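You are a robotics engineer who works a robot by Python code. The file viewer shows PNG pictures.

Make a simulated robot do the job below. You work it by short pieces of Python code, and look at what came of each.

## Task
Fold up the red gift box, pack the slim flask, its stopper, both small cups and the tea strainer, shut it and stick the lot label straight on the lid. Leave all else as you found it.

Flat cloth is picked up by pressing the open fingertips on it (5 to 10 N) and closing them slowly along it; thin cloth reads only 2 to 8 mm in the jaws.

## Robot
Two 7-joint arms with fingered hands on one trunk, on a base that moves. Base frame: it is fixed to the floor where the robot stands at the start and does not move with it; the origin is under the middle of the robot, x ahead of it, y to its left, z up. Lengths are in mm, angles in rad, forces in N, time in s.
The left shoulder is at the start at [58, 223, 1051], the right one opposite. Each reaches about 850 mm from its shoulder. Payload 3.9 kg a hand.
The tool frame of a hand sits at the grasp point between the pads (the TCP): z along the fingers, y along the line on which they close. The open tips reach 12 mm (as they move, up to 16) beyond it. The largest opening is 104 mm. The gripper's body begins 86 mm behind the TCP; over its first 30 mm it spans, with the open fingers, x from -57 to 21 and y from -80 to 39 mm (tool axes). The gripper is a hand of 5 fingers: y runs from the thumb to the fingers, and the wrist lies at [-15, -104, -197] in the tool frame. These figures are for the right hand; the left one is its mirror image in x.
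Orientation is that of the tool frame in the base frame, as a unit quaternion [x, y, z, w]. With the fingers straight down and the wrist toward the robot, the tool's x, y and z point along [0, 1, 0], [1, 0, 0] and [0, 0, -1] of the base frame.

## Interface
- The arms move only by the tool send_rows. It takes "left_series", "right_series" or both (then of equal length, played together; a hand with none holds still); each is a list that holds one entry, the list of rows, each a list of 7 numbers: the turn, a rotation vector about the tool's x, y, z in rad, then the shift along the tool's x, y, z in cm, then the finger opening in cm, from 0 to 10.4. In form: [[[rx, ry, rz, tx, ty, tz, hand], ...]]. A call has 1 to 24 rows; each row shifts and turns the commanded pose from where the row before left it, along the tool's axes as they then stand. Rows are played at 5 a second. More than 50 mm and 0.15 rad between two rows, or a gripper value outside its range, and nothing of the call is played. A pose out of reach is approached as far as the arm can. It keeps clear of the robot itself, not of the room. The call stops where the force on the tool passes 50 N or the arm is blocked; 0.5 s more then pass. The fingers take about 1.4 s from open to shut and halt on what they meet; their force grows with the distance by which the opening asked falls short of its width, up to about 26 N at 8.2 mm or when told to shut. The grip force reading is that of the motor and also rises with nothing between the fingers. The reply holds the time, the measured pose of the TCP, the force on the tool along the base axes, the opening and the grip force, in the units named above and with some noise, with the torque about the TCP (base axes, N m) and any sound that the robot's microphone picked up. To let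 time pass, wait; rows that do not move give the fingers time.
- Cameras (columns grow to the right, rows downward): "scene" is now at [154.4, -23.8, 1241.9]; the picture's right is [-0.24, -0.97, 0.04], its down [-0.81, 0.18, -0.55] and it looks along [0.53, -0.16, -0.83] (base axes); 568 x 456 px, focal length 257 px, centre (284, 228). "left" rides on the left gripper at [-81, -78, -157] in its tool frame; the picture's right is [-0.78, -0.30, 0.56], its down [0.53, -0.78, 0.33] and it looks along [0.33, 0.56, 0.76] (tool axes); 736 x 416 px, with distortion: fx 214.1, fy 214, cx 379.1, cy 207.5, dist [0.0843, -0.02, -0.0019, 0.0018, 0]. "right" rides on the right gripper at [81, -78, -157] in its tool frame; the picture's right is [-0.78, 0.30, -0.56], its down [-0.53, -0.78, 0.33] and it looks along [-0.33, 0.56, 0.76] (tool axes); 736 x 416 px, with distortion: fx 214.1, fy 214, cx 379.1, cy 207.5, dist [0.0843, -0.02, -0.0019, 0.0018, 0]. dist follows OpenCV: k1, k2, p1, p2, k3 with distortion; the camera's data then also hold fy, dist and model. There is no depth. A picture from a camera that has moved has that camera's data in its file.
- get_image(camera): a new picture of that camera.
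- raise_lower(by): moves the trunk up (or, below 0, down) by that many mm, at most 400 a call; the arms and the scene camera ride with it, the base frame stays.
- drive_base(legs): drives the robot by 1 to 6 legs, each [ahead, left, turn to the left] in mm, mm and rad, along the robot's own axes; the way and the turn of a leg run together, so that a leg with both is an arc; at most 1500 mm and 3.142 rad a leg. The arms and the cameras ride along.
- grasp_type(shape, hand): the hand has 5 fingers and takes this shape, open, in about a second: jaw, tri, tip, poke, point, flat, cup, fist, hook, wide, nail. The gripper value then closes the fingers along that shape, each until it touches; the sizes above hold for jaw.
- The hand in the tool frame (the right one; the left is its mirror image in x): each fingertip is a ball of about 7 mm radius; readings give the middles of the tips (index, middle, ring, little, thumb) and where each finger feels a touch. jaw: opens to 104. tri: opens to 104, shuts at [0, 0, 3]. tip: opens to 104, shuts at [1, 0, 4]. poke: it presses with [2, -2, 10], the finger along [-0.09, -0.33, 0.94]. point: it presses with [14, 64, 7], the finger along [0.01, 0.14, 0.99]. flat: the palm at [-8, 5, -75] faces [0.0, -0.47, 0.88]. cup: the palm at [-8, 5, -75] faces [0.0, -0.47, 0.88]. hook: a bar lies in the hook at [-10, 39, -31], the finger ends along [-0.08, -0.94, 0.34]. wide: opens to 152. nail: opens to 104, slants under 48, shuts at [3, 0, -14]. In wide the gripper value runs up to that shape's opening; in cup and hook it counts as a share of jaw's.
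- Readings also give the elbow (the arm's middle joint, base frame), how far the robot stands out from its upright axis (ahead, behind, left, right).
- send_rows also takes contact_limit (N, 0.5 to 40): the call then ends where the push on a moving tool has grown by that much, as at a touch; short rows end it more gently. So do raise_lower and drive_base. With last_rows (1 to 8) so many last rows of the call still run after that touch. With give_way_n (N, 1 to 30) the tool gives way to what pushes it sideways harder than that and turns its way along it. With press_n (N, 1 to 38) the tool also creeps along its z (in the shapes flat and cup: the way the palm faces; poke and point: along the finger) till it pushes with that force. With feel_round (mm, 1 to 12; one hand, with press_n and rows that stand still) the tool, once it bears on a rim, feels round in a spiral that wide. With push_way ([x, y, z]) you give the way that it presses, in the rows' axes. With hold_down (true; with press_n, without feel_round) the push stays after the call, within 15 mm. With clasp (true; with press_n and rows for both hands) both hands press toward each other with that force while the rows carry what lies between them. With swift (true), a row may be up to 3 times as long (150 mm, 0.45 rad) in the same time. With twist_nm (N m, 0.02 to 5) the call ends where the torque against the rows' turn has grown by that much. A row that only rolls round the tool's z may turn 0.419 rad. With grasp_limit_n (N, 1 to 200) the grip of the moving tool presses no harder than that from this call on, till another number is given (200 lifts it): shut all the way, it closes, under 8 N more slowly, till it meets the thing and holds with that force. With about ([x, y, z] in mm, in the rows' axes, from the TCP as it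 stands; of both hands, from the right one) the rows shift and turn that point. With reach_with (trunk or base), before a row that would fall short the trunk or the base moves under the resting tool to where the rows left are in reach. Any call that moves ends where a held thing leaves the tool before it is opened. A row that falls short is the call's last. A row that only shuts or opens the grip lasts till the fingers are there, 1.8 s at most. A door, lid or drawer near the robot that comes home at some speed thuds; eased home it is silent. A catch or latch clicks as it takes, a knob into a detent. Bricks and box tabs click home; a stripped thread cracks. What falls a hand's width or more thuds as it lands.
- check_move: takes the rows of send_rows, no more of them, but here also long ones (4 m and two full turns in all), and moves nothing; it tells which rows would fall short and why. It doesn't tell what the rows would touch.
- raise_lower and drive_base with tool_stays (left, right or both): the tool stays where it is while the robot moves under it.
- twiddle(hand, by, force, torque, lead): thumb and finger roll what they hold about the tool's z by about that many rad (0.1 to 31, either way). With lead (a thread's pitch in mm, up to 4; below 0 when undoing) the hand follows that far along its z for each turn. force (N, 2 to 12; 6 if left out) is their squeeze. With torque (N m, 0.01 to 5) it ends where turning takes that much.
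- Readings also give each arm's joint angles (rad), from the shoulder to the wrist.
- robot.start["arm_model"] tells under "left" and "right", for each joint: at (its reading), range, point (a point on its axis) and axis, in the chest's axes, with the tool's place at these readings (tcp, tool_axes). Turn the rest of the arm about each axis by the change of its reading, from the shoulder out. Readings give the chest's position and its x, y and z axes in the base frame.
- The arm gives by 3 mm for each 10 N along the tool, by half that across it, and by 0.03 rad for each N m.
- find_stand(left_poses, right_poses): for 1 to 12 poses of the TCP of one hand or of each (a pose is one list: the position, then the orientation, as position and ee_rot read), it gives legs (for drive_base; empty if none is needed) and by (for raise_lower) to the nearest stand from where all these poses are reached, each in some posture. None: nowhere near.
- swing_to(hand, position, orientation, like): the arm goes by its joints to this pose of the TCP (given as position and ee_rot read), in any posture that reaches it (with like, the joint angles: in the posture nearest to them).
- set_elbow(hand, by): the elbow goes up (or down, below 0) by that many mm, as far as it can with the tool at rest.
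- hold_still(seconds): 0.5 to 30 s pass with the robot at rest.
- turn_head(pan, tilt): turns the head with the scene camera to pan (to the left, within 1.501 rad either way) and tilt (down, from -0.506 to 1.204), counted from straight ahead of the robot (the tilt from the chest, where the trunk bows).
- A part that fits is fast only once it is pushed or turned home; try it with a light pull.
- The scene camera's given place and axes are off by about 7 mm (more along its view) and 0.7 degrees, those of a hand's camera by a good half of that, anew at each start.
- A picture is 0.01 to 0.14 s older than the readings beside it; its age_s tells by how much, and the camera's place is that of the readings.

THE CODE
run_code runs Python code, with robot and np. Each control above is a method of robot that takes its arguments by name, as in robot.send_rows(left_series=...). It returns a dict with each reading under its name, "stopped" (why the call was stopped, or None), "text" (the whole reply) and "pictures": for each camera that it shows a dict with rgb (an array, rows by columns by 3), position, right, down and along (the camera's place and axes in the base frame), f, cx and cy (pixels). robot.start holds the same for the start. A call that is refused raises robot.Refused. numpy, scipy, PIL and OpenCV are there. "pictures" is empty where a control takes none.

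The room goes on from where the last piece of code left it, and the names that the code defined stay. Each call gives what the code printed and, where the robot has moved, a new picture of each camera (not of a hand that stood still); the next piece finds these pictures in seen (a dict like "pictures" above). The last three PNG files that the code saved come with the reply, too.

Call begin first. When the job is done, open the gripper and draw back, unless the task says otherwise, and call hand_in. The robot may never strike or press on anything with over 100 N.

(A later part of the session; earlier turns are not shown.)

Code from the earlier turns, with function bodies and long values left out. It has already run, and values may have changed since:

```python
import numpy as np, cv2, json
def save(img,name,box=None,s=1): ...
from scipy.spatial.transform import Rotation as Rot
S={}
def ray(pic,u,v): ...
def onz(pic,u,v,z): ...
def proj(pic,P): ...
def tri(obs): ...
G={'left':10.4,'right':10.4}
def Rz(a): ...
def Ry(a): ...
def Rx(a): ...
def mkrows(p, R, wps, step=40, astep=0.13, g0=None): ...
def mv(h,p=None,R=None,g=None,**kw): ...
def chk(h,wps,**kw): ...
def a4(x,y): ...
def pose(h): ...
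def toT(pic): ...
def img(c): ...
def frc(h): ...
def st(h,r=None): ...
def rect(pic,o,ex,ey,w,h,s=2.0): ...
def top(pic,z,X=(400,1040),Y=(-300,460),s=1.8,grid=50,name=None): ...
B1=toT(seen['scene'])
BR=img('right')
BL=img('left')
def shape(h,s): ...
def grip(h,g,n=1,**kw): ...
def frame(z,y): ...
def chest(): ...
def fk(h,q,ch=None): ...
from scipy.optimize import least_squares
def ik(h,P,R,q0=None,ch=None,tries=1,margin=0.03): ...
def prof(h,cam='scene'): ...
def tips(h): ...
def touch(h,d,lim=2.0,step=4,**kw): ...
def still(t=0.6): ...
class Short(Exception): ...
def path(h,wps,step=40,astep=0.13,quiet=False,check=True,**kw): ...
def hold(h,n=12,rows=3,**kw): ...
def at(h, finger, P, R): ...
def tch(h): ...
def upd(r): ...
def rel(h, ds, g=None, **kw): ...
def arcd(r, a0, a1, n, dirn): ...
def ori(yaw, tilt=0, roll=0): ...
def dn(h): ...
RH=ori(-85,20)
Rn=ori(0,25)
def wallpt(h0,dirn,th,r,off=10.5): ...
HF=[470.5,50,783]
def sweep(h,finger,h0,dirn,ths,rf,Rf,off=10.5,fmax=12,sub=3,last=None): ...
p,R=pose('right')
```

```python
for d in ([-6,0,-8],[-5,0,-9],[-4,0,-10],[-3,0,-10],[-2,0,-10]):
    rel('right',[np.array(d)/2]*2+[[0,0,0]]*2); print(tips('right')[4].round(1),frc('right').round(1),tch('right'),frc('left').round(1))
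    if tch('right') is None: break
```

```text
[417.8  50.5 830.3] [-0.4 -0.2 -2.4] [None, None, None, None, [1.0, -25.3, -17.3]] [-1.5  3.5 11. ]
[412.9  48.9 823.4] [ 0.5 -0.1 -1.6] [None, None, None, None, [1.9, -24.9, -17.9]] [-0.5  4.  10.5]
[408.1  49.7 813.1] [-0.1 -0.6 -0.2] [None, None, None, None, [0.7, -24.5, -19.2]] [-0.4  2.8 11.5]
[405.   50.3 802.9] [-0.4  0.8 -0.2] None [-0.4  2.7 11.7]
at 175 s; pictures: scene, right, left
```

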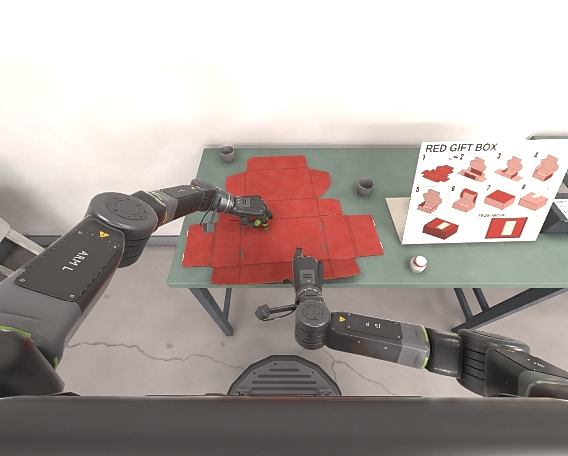

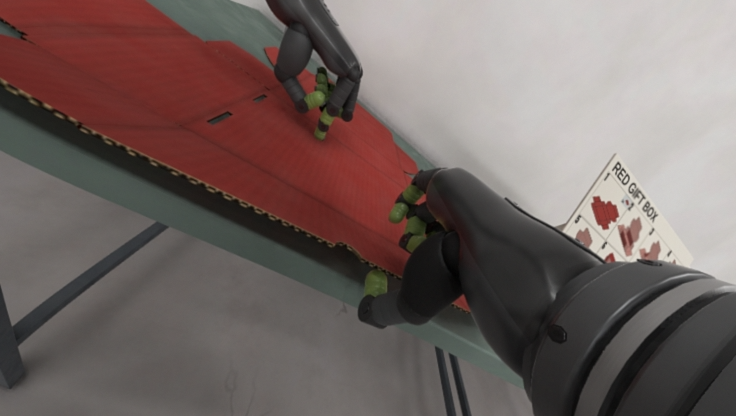

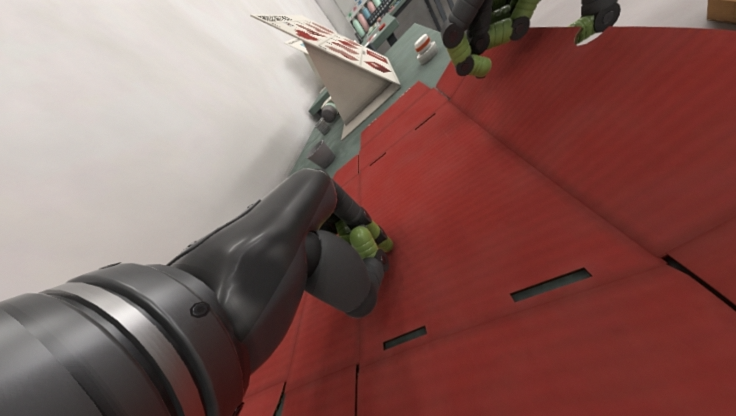

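```python
DM=dict(a=81.2,b=132,bw=129.5,H=80.3,ear=77,lid=160.5,lw=122.5,dust=72,tuck=75,tw=117.5,top=10,inn=77.5,iw=77)
BX=dict(x=594,y=96,z=783,yaw=0.6,pitch=0,roll=0,F=0,B=0,FL=0,FR=0,BL=0,BR=0,L=0,R=0,L2=0,R2=0,L3=0,R3=0,lid=0,DL=0,DR=0,T=0)
def Tm(R=np.eye(3),t=(0,0,0)):
    M=np.eye(4);M[:3,:3]=R;M[:3,3]=t;return M
def child(M,o,dirdeg,ang):
    # child frame: x outward from the hinge, z = inner normal
    return M@Tm(Rz(dirdeg),(o[0],o[1],0))@Tm(Ry(-ang))
def panels(b,D=None):
    D=D or DM; a,bb,H=D['a'],D['b'],D['H']
    M0=Tm(Rz(b['yaw'])@Ry(b['pitch'])@Rx(b['roll']),(b['x'],b['y'],b['z']))
    P={}
    def rc(l,w): return [(0,-w),(l,-w),(l,w),(0,w)]
    P['base']=(M0,[(-a,-bb),(a,-bb),(a,bb),(-a,bb)])
    for sx in(-1,1):
        for sy in(-1,1):
            P['slot%d%d'%(sx,sy)]=(M0,[(sx*27,sy*124),(sx*60,sy*124),(sx*60,sy*128.5),(sx*27,sy*128.5)])
    MF=child(M0,(-a,0),180,b['F']);P['F']=(MF,rc(H,D['bw']))
    MB=child(M0,(a,0),0,b['B']);P['B']=(MB,rc(H,D['bw']))
    e=D['ear']
    for nm,M,s in(('FL',MF,-1),('FR',MF,1),('BL',MB,1),('BR',MB,-1)):
        Me=child(M,(0,s*D['bw']),90*s,b[nm])
        P[nm]=(Me,[(0,-s*2),(e,-s*2),(e,-s*62),(e-24,-s*74),(0,-s*78)])
    for nm,s in(('L',1),('R',-1)):
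        M1=child(M0,(0,s*bb),90*s,b[nm]);P[nm]=(M1,rc(H,a))
        M2=child(M1,(H,0),0,b[nm+'2']);P[nm+'2']=(M2,rc(D['top'],D['iw']))
        M3=child(M2,(D['top'],0),0,b[nm+'3']);P[nm+'3']=(M3,rc(D['inn'],D['iw']))
    ML=child(MB,(H,0),0,b['lid']);P['lid']=(ML,rc(D['lid'],D['lw']))
    d=D['dust']
    for nm,s in(('DL',1),('DR',-1)):
        Md=child(ML,(0,s*D['lw']),90*s,b[nm])
        P[nm]=(Md,[(0,-s*2),(15,-s*5),(32,-s*15),(50,-s*34),(d,-s*69),(d,-s*128),(0,-s*154)])
    MT=child(ML,(D['lid'],0),0,b['T']);t=D['tuck'];w=D['tw']
    P['T']=(MT,[(0,-w),(t-18,-w),(t-5,-w+5),(t,-w+18),(t,w-18),(t-5,w-5),(t-18,w),(0,w)])
    return P
def pw(M,pts,z=0): 
    pts=np.atleast_2d(np.array(pts,float)); 
    if pts.shape[1]==2: pts=np.c_[pts,np.full(len(pts),z)]
    return pts@M[:3,:3].T+M[:3,3]
def overlay(pic,b,s=2,box=None,name=None,only=None,col=(0,255,255)):
    im=cv2.resize(np.ascontiguousarray(pic['rgb']),None,fx=s,fy=s,interpolation=cv2.INTER_CUBIC)
    for nm,(M,pl) in panels(b).items():
        if only and not any(nm==o or (o=='base' and nm.startswith('slot')) for o in only): continue
        W=pw(M,pl)
        for i in range(len(W)):
            n=max(2,int(np.linalg.norm(W[i]-W[i-1])/5)); Q=np.linspace(W[i-1],W[i],n)
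            Dd=Q-pic['position'];ok=(Dd@pic['along'])>0.42*np.linalg.norm(Dd,axis=1)
            uv=(proj(pic,Q)+0.5*0)*s
            for k in np.where(ok)[0]: cv2.circle(im,(int(uv[k,0]*16),int(uv[k,1]*16)),14,col,-1,cv2.LINE_AA,4)
    if box: im=im[int(box[1]*s):int(box[3]*s),int(box[0]*s):int(box[2]*s)]
    if name: save(im,name)
    return im
BX0=dict(BX,x=593.5,y=96.5)
i1=overlay(BL,BX0,2,(360,0,736,416));i2=overlay(BR,BX0,2,(0,0,400,416))
save(np.hstack([i1,i2]),'a.png')
```

```text
at 175 s; pictures: a.png
```

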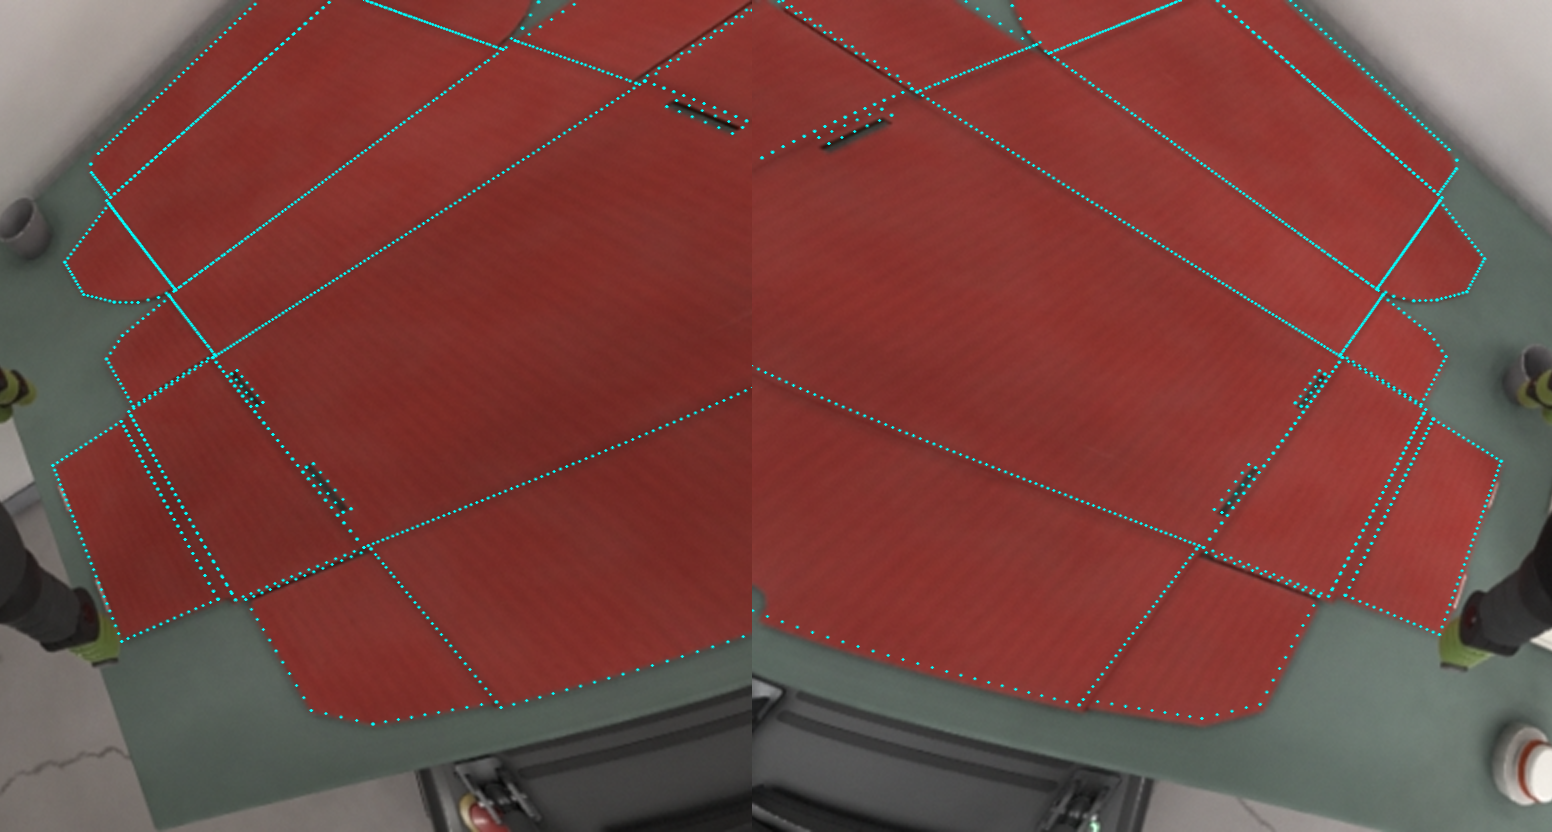

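```python
def fit(obs,keys,b=None,upd_=True):
    b=dict(b or BX)
    def f(x):
        bb=dict(b,**dict(zip(keys,x)));P=panels(bb)
        return np.concatenate([proj(pic,pw(P[n][0],[l]))[0]-[u,v] for pic,u,v,n,l in obs])
    s=least_squares(f,[b[k] for k in keys],loss='soft_l1',f_scale=2)
    b.update(dict(zip(keys,map(float,s.x))))
    print({k:round(b[k],1) for k in keys},'res',np.abs(s.fun).reshape(-1,2).max(1).round(1))
    if upd_: BX.update(b)
    return b
CL=toT(seen['left']);CR=toT(seen['right'])
a_=DM['a'];b_=DM['b']
fit([(CL,667,258,'base',(-a_,b_)),(CL,552,284,'base',(-43.5,126.2)),(CL,405,338,'base',(43.5,126.2)),(CL,357,365,'base',(a_,b_)),(CL,426,121,'base',(-43.5,-126.2)),(CL,377,159,'base',(43.5,-126.2)),
 (CR,220,118,'base',(-43.5,126.2)),(CR,260,99,'base',(43.5,126.2)),(CR,338,245,'F',(80.3,-11)),(CL,578,45,'F',(69,0))],['x','y','yaw','F'])
save(np.vstack([overlay(CL,BX,2,(300,0,736,416)),overlay(CR,BX,2,(0,0,436,330))]),'a.png')
```

```text
{'x': 560.9, 'y': 94.2, 'yaw': 4.5, 'F': 22.5} res [1.3 2.3 3.6 1.4 1.5 0.7 1.7 2.7 1.9 2.2]
at 175 s; pictures: a.png
```

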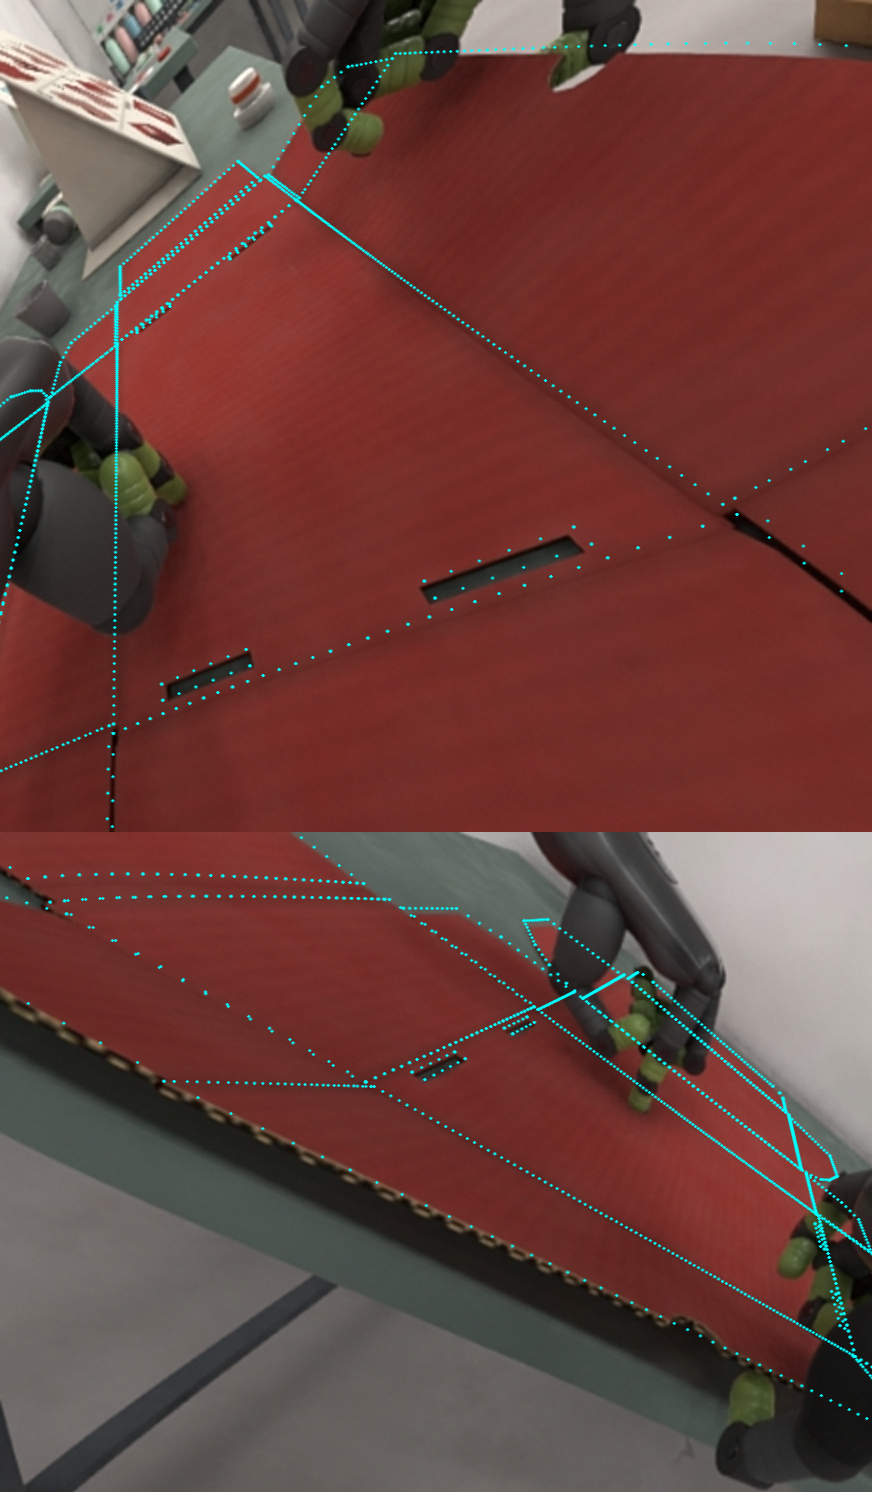

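```python
LOG=[]
def snap(*cams):
    out=[img(c) for c in cams]; LOG.append(out); return out if len(out)>1 else out[0]
def bp(x,y,z=0,b=None): return pw(panels(b or BX)['base'][0],[(x,y,z)])[0]
def pp(n,l,**ang): return pw(panels(dict(BX,**ang))[n][0],[l])[0]
def sweep(h,finger,ths,Pf,Rf,fmax=10,sub=3,**kw):
    th0=ths[0];o='left' if h=='right' else 'right'
    for th in ths[1:]:
        wps=[(at(h,finger,Pf(t),Rf(t)),Rf(t),G[h]) for t in np.linspace(th0,th,sub+1)[1:]]
        p,R=pose(h)
        rows=mkrows(p,R,wps); rows+= [[0,0,0,0,0,0,G[h]]]*2
        r=upd(robot.send_rows(**{h+'_series':[rows]},**kw))
        t=tch(h); t=[(i,x) for i,x in enumerate(t) if x] if t else None
        err=np.linalg.norm(tips(h)[finger]-Pf(th))
        print(th,tips(h)[finger].round(0),'err %.0f'%err,'F',frc(h).round(1),t,'oth',frc(o).round(1),r['stopped'] or '',*[l for l in r['text'].split('\n') if 'sound' in l or 'click' in l])
        th0=th
        if r['stopped'] or np.linalg.norm(frc(h))>fmax or err>12: print('BREAK'); break
    return r
def lift(h,dz=25):
    p,R=pose(h); return path(h,[(p+[0,0,dz],R)],check=False,quiet=True)
def holdat(h,P,R,n=15,finger=0,up=30):
    P=np.array(P,float)
    path(h,[(at(h,finger,P+[0,0,up],R),R)],quiet=True)
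    path(h,[(at(h,finger,P+[0,0,10],R),R)],quiet=True,check=False)
    hold(h,n,push_way=dn(h))
lift('left')
RH=ori(-85+BX['yaw'],20)
holdat('left',bp(2,42),RH,16)
Pf=lambda t: pp('F',(74-5*t/90,25,-10.5),F=t)
Rf=lambda t: ori(BX['yaw'],np.interp(t,[45,135],[25,5]))
path('right',[(at('right',4,Pf(14),Rf(14)),Rf(14))],step=10)
r=sweep('right',4,[14,30,45,60,75,90],Pf,Rf)
CL,CR=snap('left','right')
save(np.vstack([overlay(CL,dict(BX,F=90),1.5,(300,0,736,416)),overlay(CR,dict(BX,F=90),1.5,(0,0,436,330))]),'a.png')
```

```text
left p [560.2 137.8 792.3] z [ 0.06 -0.35 -0.93] y [ 0.15 -0.92  0.36] F [-0.9  2.6 18. ] gap 0.0 gf 0.2 stop None t 178.9
   > left_touch: [[-4.9, 3.4, 11.5], -, -, -, -]
right p [443.9  59.8 790.9] z [ 0.42  0.04 -0.91] y [0.9  0.07 0.42] F [-0.2  0.2  0.5] gap 46.1 gf 0.0 stop None t 179.7
30 [415.  59. 808.] err 3 F [-0.9  0.1 -1.5] [(4, [0.6, -25.9, -18.6])] oth [-1.6  3.7 16.1] 
45 [425.  57. 825.] err 2 F [-1.2 -0.7 -4.1] [(4, [1.0, -24.5, -16.4])] oth [-1.   0.7 15.6] 
60 [437.  59. 839.] err 1 F [-0.8  0.2 -3.2] [(4, [0.3, -25.2, -15.4])] oth [ 1.8 -3.5 15. ] 
75 [452.  61. 849.] err 3 F [-3.1  0.3 -2.3] [(4, [0.8, -24.1, -15.6])] oth [-0.8  0.6 16.1] 
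90 [472.  64. 852.] err 1 F [-5.1 -0.7  0.2] [(4, [-0.8, -25.3, -8.0])] oth [ 0.1 -1.9 16.1]
at 187 s; pictures: scene, right, left, a.png
```

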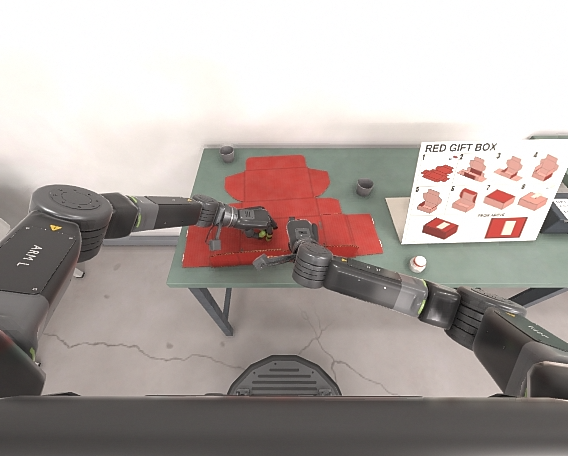

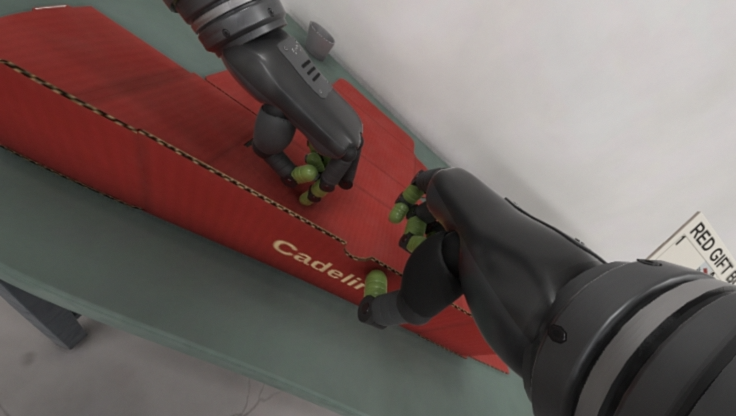

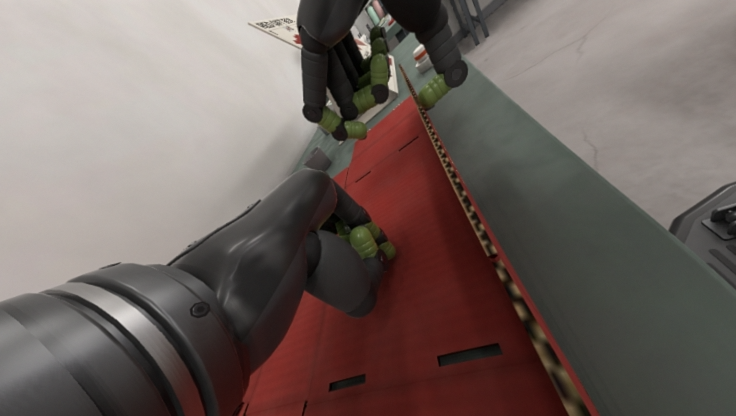

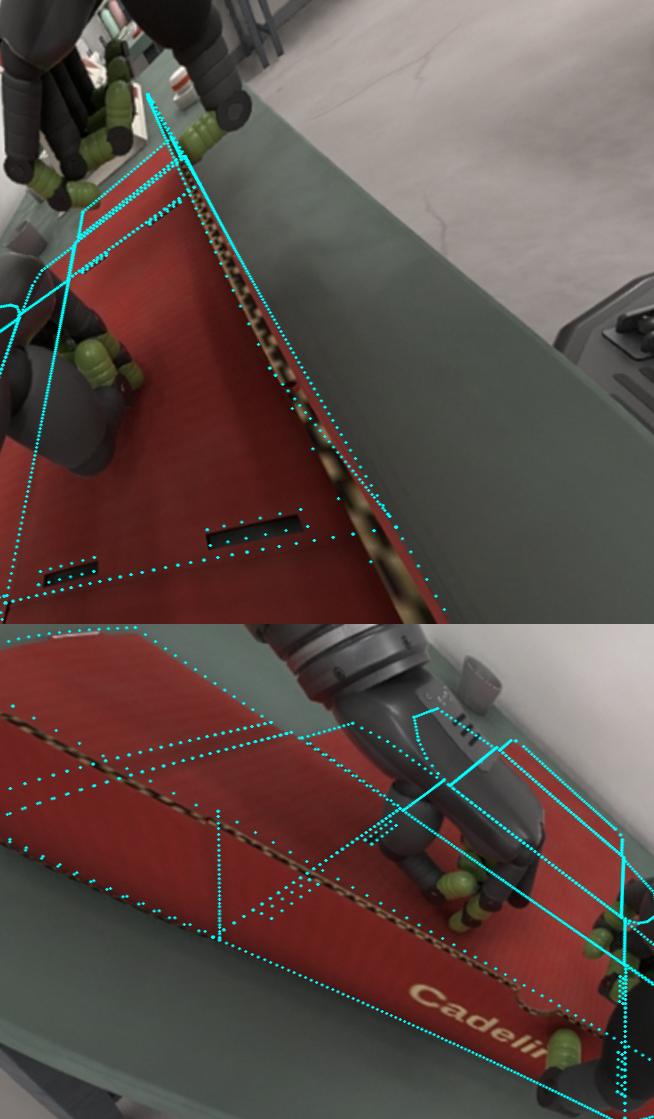

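```python
r=sweep('right',4,[90,103,116,128],Pf,Rf)
CL,CR=snap('left','right')
save(np.vstack([overlay(CL,dict(BX,F=128),1.5,(300,0,736,416),only=['F','base','FL']),overlay(CR,dict(BX,F=128),1.5,(0,0,436,330),only=['F','base','FL'])]),'a.png')
r=sweep('right',4,[128,118,108,100,94,88,82,76],Pf,Rf,sub=2)
```

```text
103 [488.  63. 852.] err 1 F [-3.7  1.8  0.6] [(4, [-2.5, -26.0, -5.3])] oth [ 0.3 -2.  15.9] 
116 [501.  65. 850.] err 1 F [-3.8  0.7  0.3] [(4, [-2.1, -25.8, -6.4])] oth [ 1.2 -2.1 15.6] 
128 [515.  65. 842.] err 1 F [-4.2  1.1  1.9] [(4, [-2.7, -26.8, -6.2])] oth [ 1.6 -2.2 16. ] 
118 [507.  63. 846.] err 4 F [-2.5  0.2  2.1] [(4, [-2.7, -26.4, -5.2])] oth [ 1.  -1.3 16.5] 
108 [490.  65. 850.] err 4 F [-0.6 -0.5  0.2] [(4, [-1.9, -25.4, -7.0])] oth [ 0.  -0.8 16. ] 
100 [485.  64. 852.] err 2 F [-1.   0.3  1. ] [(4, [-1.8, -26.5, -6.3])] oth [ 0.6 -2.  16.6] 
94 [475.  62. 852.] err 1 F [0.1 0.1 0. ] [(4, [1.3, -23.9, -13.0])] oth [ 1.6 -2.7 16.2] 
88 [470.  62. 852.] err 1 F [-1.3  0.  -0.7] None oth [ 1.  -1.1 16.1] 
82 [462.  63. 851.] err 1 F [-0.  -0.3  0. ] None oth [-0.3 -0.7 17.1] 
76 [456.  61. 847.] err 2 F [ 0.5 -0.1 -0.3] None oth [ 0.7 -0.3 17.7]
at 198 s; pictures: scene, right, a.png
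```

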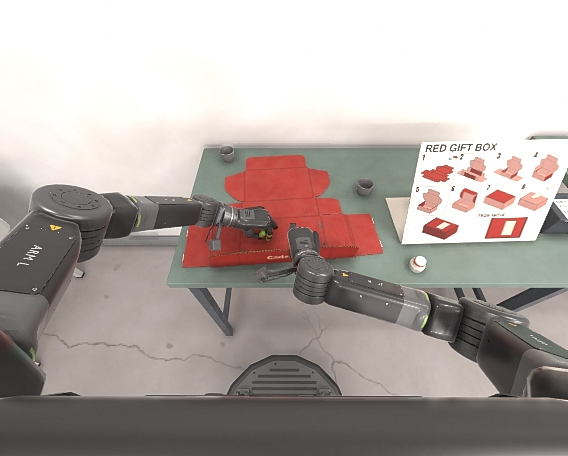

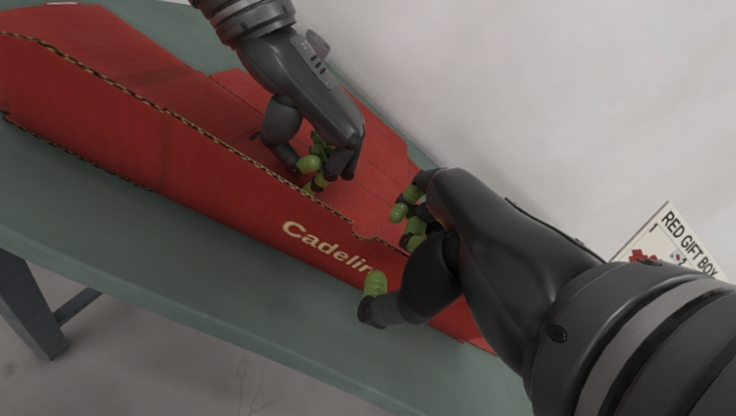

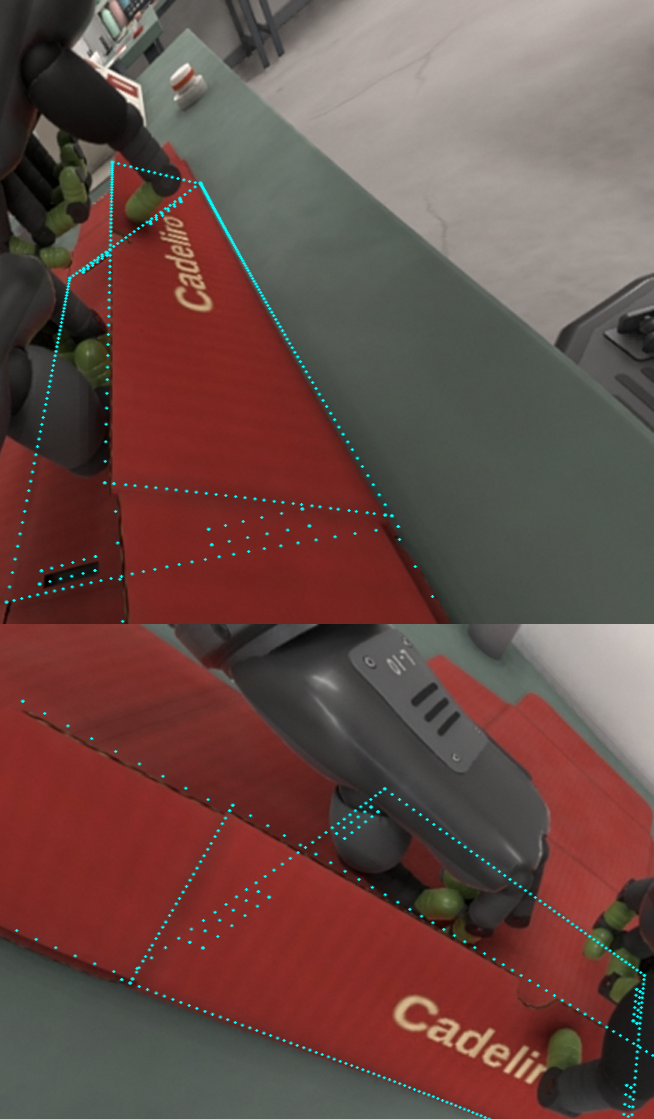

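```python
path('right',[(pose('right')[0]+[-15,0,10],None),([470,-40,930],ori(0,10))],quiet=True)
lift('left',110)
print('leg foot',onz(B1,226,346,0),onz(B1,218,335,0),'sink legs',onz(B1,62,280,0),onz(B1,10,385,0),'base front',onz(B1,282,345,150),onz(B1,282,345,250))
upd(robot.turn_head(pan=0.9,tilt=0.9)); a=img('scene'); save(a['rgb'],'a.png',None,1.6); A5=a
upd(robot.turn_head(pan=0,tilt=0.9))
CL,CR=snap('left','right')
save(np.vstack([overlay(CL,dict(BX,F=92),1.5,(300,0,736,416),only=['F','base','FL','FR']),overlay(CR,dict(BX,F=92),1.5,(0,0,436,416),only=['F','base','FL','FR'])]),'b.png')
```

```text
> left_touch: [[-5.8, -3.7, 7.5], -, -, -, -]
leg foot [462.486 372.845   0.   ] [512.844 418.948   0.   ] sink legs [ 802.01  1333.299    0.   ] [ 300.115 1330.345    0.   ] base front [443.74   98.861 150.   ] [428.225  98.169 250.   ]
at 204 s; pictures: scene, right, left, a.png, b.png
```

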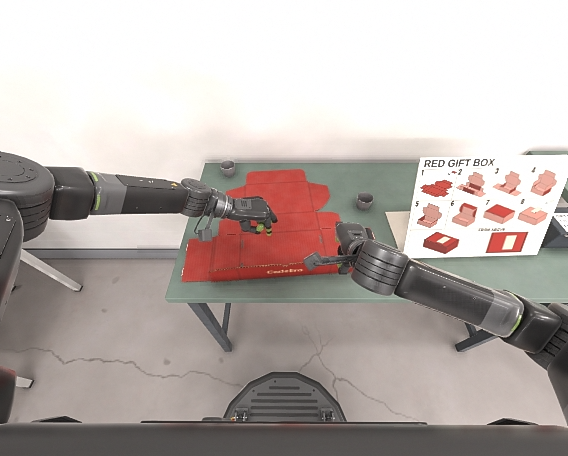

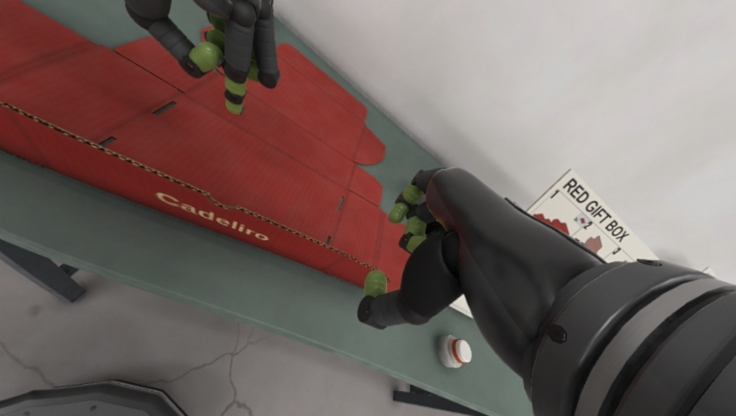

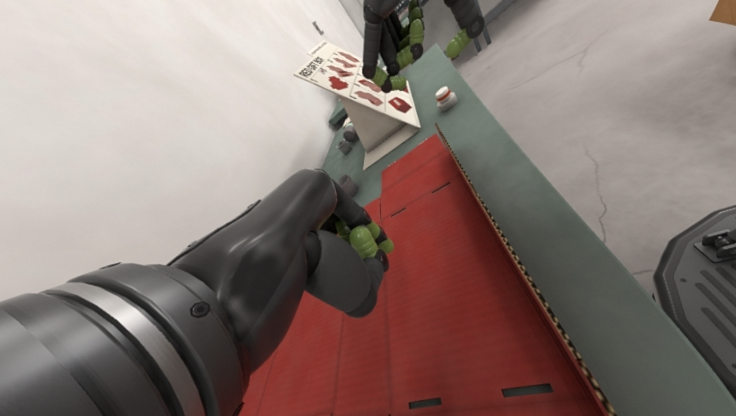

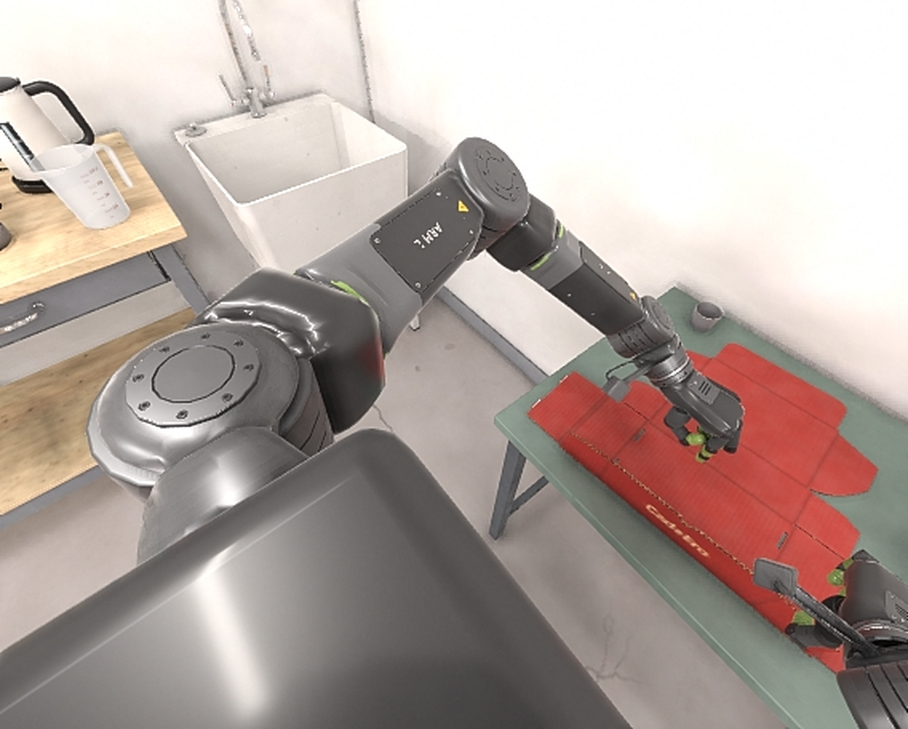

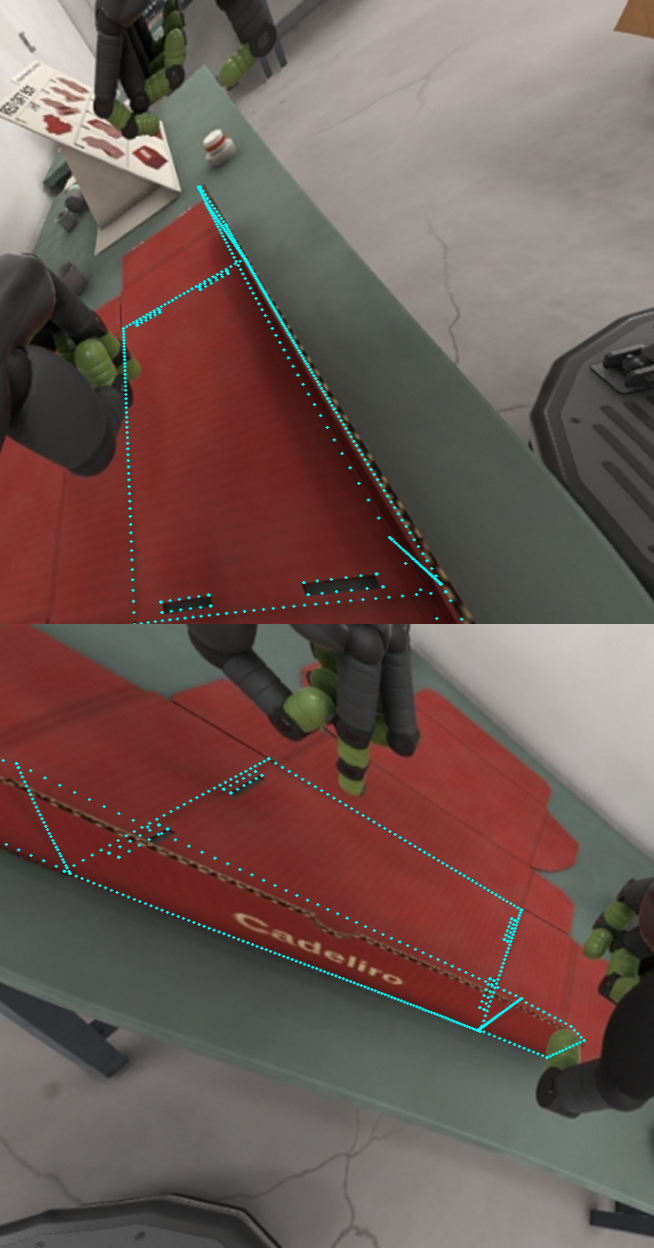

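```python
BX['F']=89
def hyp(x,y,yaw,z):
    pitch=np.interp(z,[880,1057,1172,1260],[24,9.6,2.2,0]); dx=np.interp(z,[880,1057,1172,1260],[110,20,-22,-30])
    return np.array([x,y,z])+Rz(yaw)@np.array([dx,0,0]), Rz(yaw)@Ry(pitch)
def forkR(M,diag,lag=0,side=1):
    e,w,n=M[:3,0],M[:3,1]*side,M[:3,2]
    f=-w*np.cos(np.radians(diag))-e*np.sin(np.radians(diag))
    R=frame(0.8*f+0.6*n,0.6*f-0.8*n)
    return Rot.from_rotvec(M[:3,1]*np.radians(lag)).as_matrix()@R
def forkpose(b,th,diag,lag,r=70,w=116):
    M=panels(dict(b,B=th))['B'][0];R=forkR(M,diag,lag)
    P=pw(M,[(r,w,-9)])[0]
    return P-R@np.array([-6,58,3]),R
bE=dict(BX,x=505,y=325,yaw=0)
for ch in [(140,330,0,1050),(140,380,0,950),(140,430,-15,1000),(160,520,-25,1000)]:
    print('robot',ch); c=hyp(*ch)
    for q0 in ([0.3,0.5,-0.8,1.5,0,0,0],):
        q=q0
        for th,diag,lag in ((90,25,0),(125,25,15),(60,22,0),(30,15,0),(0,8,0)):
            P,R=forkpose(bE,th,diag,lag); e,q=ik('left',P,R,q,c)
            print('  ',th,round(e,3),q.round(2),'elbow',fk('left',q,c)[2][3].round(0),'wrist',fk('left',q,c)[2][5].round(0))
```

```text
robot (140, 330, 0, 1050)
   90 0.0 [ 0.64  0.83 -0.34  1.83  1.96 -1.35  0.52] elbow [319. 793. 848.] wrist [585. 683. 943.]
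   125 0.0 [ 0.31  0.86 -0.13  2.07  1.87 -1.18  0.24] elbow [251. 803. 832.] wrist [513. 683. 927.]
   60 0.0 [ 0.8   0.67 -0.41  1.48  2.04 -1.6   0.84] elbow [371. 752. 841.] wrist [659. 688. 911.]
   30 0.0 [ 0.83  0.58 -0.47  1.2   2.17 -1.65  1.13] elbow [386. 728. 832.] wrist [687. 695. 842.]
   0 0.0 [ 0.76  0.57 -0.5   1.12  2.29 -1.58  1.51] elbow [371. 725. 818.] wrist [671. 699. 784.]
robot (140, 380, 0, 950)
   90 0.0 [ 1.02  0.95 -0.46  2.12  2.03 -1.18  0.89] elbow [393. 868. 798.] wrist [585. 683. 943.]
   125 0.0 [ 0.74  1.07 -0.27  2.38  1.91 -0.98  0.66] elbow [334. 891. 798.] wrist [514. 683. 927.]
   60 0.0 [ 1.09  0.81 -0.54  1.83  2.18 -1.36  1.15] elbow [428. 835. 782.] wrist [659. 688. 911.]
   30 0.0 [ 1.03  0.76 -0.6   1.66  2.35 -1.34  1.41] elbow [424. 824. 763.] wrist [687. 695. 842.]
   0 0.0 [ 0.93  0.8  -0.66  1.65  2.48 -1.2   1.73] elbow [401. 832. 752.] wrist [671. 699. 784.]
robot (140, 430, -15, 1000)
   90 0.0 [ 0.38  1.18 -0.1   2.24  2.01 -0.94  0.79] elbow [396. 908. 867.] wrist [585. 683. 943.]
   125 0.0 [-0.01  1.04  0.24  2.47  1.73 -0.89  0.63] elbow [333. 906. 827.] wrist [514. 683. 927.]
   60 0.0 [ 0.56  0.9  -0.15  1.94  2.08 -1.3   1.12] elbow [428. 850. 800.] wrist [659. 688. 911.]
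   30 0.0 [ 0.54  0.83 -0.21  1.75  2.25 -1.3   1.36] elbow [425. 835. 781.] wrist [687. 695. 842.]
   0 0.0 [ 0.43  0.83 -0.26  1.7   2.38 -1.18  1.66] elbow [403. 839. 772.] wrist [671. 699. 784.]
robot (160, 520, -25, 1000)
   90 0.0 [ 0.39  1.47 -0.29  2.44  1.87 -0.48  1.03] elbow [494. 972. 952.] wrist [585. 683. 943.]
   125 0.351 [ 0.58  1.52 -0.68  2.48  1.85 -0.25  0.62] elbow [494. 974. 967.] wrist [563. 684. 910.]
   60 0.0 [ 0.7   1.35 -0.62  2.16  2.38 -0.69  0.95] elbow [514. 954. 922.] wrist [659. 688. 911.]
   30 0.0 [ 0.59  1.23 -0.62  1.97  2.66 -0.78  1.04] elbow [513. 941. 882.] wrist [687. 695. 842.]
   0 0.0 [ 0.43  1.16 -0.59  1.92  2.83 -0.73  1.28] elbow [497. 937. 853.] wrist [671. 699. 784.]
at 204 s; pictures: none, as the robot has not moved
```

```python
path('left',[([480,560,1000],ori(-45,10))])
shape('right','jaw'); grip('right',5.0)
Rg=ori(BX['yaw'],0)
Pg=pp('F',(60,30,-1.5))
print(Pg)
path('right',[(Pg+[0,0,70],Rg)]); path('right',[(Pg,Rg)],step=20,contact_limit=4)
```

```text
left p [ 478.2  561.6 1000.8] z [ 0.13 -0.13 -0.98] y [ 0.7  -0.69  0.18] F [ 0.2  0.7 -0.6] gap 0.0 gf 0.0 stop None t 207.9
[479.699  57.76  842.965]
right p [479.9  59.  912.7] z [-0. -0. -1.] y [ 1.    0.08 -0.  ] F [ 0.   0.2 -0.6] gap 50.1 gf 0.1 stop None t 212.2
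right p [480.2  57.2 843. ] z [ 0. -0. -1.] y [1.   0.08 0.  ] F [0.6 0.  0.8] gap 50.1 gf 0.0 stop None t 215.4
at 215 s; pictures: scene, right, left
```

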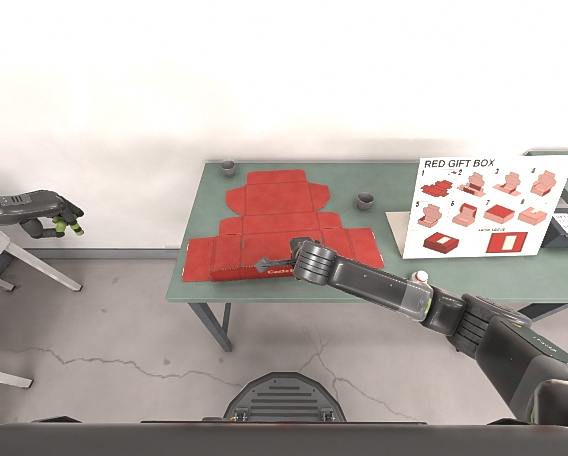

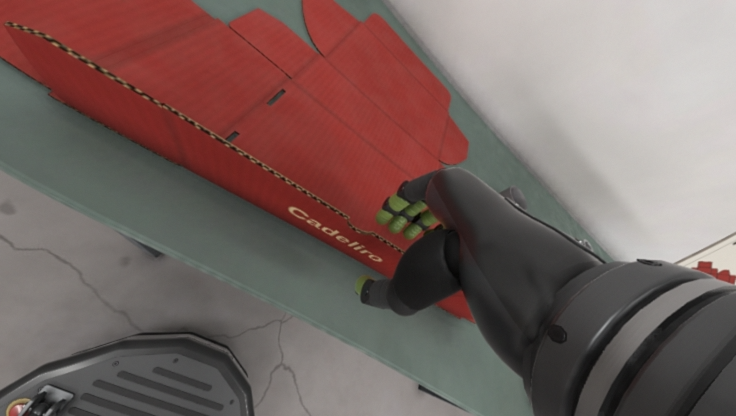

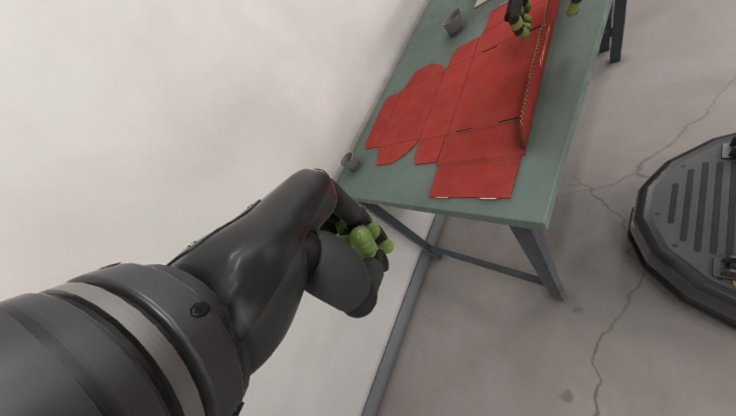

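```python
grip('right',0,grasp_limit_n=12); st('right'); print(tch('right'),S['right_fingertips'])
p,R=pose('right')
path('right',[([424,95,p[2]],ori(0,0))],step=10,astep=0.02)
CL=snap('left')
top(CL,783,X=(380,1020),Y=(-260,460),s=1.2,name='a.png');
```

```text
right p [480.1  57.3 843.1] z [ 0. -0. -1.] y [1.   0.08 0.  ] F [-0.7 -0.6  0.7] gap 0.0 gf 11.8 stop None t 217.8
[[5.6, -1.8, 5.3], [-11.1, -2.5, 3.8], [-26.6, -2.8, 1.0], None, [0.0, -6.5, 2.1]] [[6.4, 1.8, 3.6], [-11.4, 3.6, 2.5], [-26.8, 2.4, 1.3], [-43.0, 2.0, -12.9], [0.0, -11.8, 2.5]]
   > right_touch: [[7.9, -0.6, 4.3], [-11.4, -2.8, 2.7], [-25.9, -4.0, -0.5], -, [-0.5, -5.0, 2.1]]
right p [424.1  94.5 843.1] z [ 0.01  0.   -1.  ] y [ 1.   -0.    0.01] F [ 0.1 -0.3 -0.4] gap 0.0 gf 11.9 stop None t 219.7
at 220 s; pictures: scene, right, a.png
```

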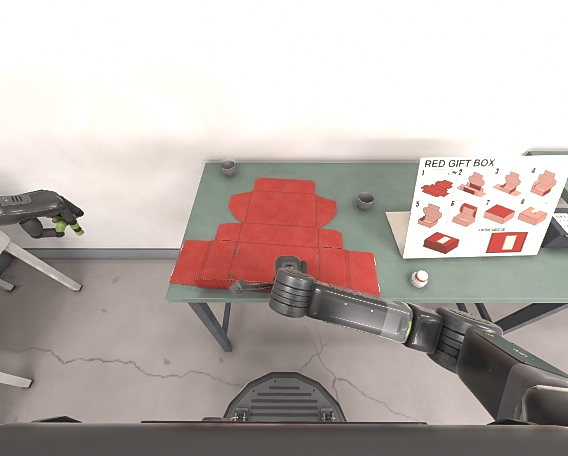

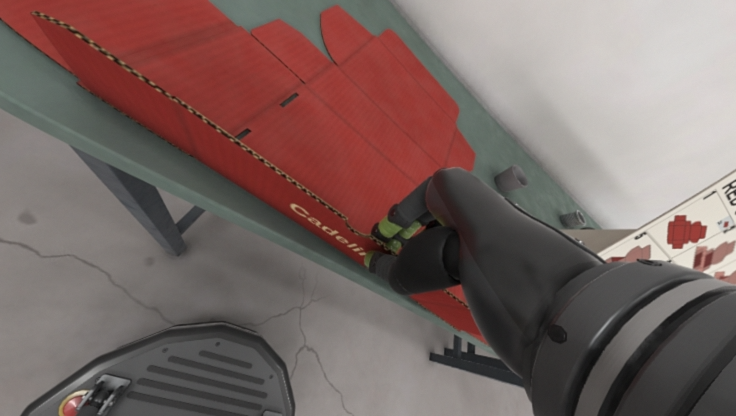

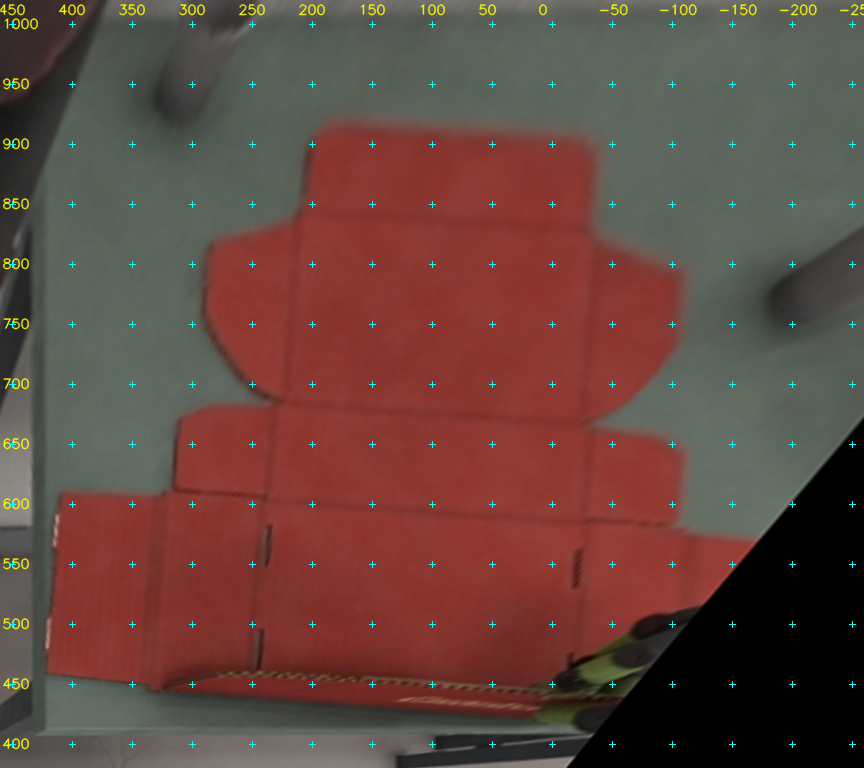

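```python
grip('right',0,grasp_limit_n=22)
p,R=pose('right')
path('right',[([404,100,p[2]],ori(4,0)),([404,190,p[2]],ori(6,0))],step=8,astep=0.02)
CL=snap('left')
top(CL,783,X=(380,1020),Y=(-160,560),s=1.2,name='a.png');
```

```text
> right_touch: [[7.4, -0.4, 4.7], [-9.9, -2.9, 2.7], [-27.2, -4.6, 0.5], -, [-0.2, -5.2, 2.4]]
right p [403.7 190.5 843. ] z [-0.  0. -1.] y [ 0.99  0.1  -0.  ] F [-1.   0.2 -0.2] gap 0.0 gf 22.0 stop None t 224.1
at 224 s; pictures: scene, right, a.png
```

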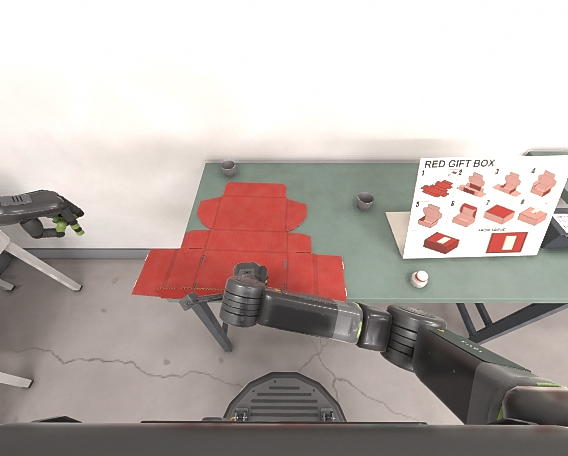

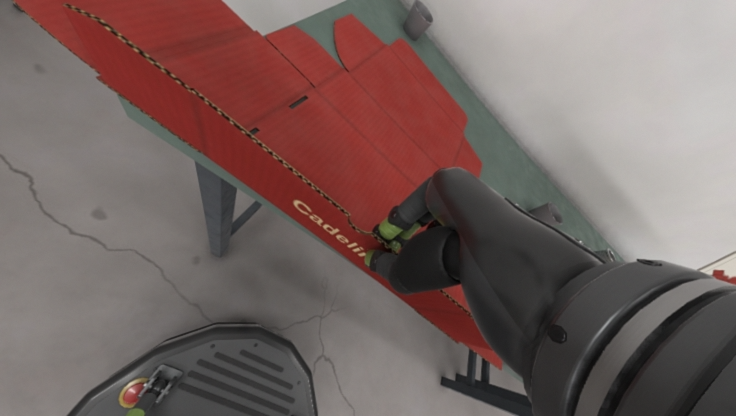

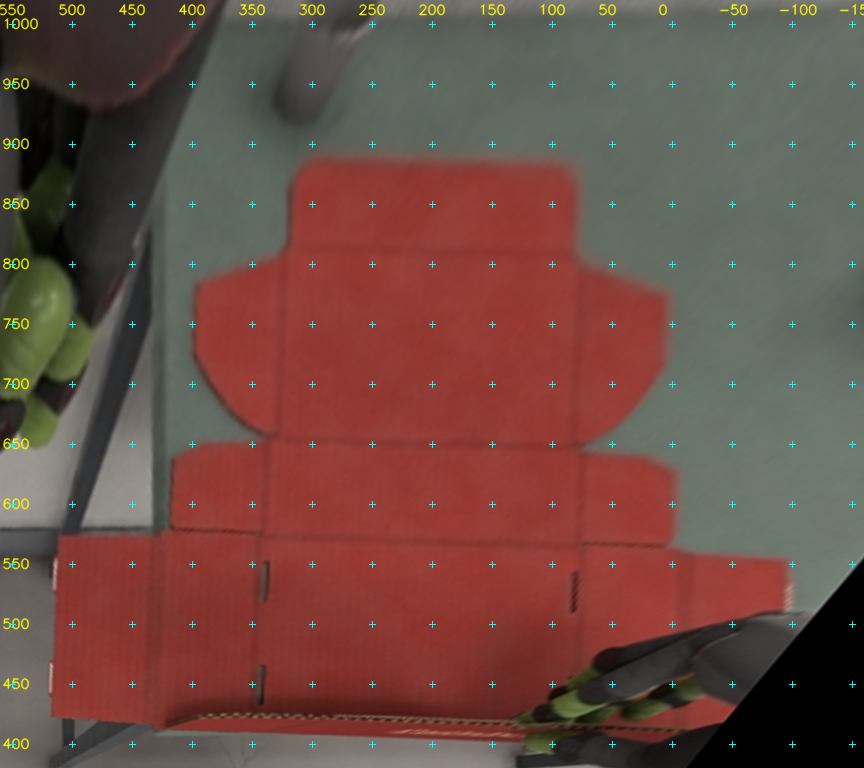

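```python
p,R=pose('right')
try:
    path('right',[([408,312,p[2]],ori(8,0))],step=8,astep=0.02)
except Short as e: print(e)
CL=snap('left')
top(CL,783,X=(380,1020),Y=(-60,660),s=1.2,name='a.png');
```

```text
> right_touch: [[7.1, 0.6, 4.2], [-9.6, -3.2, 3.5], [-26.3, -6.6, 0.0], -, [0.3, -4.4, 2.1]]
right p [408.6 312.  843.3] z [ 0.   -0.01 -1.  ] y [0.99 0.14 0.  ] F [-0.5 -0.2  0.1] gap 0.0 gf 22.4 stop None t 227.8
at 228 s; pictures: scene, right, a.png
```

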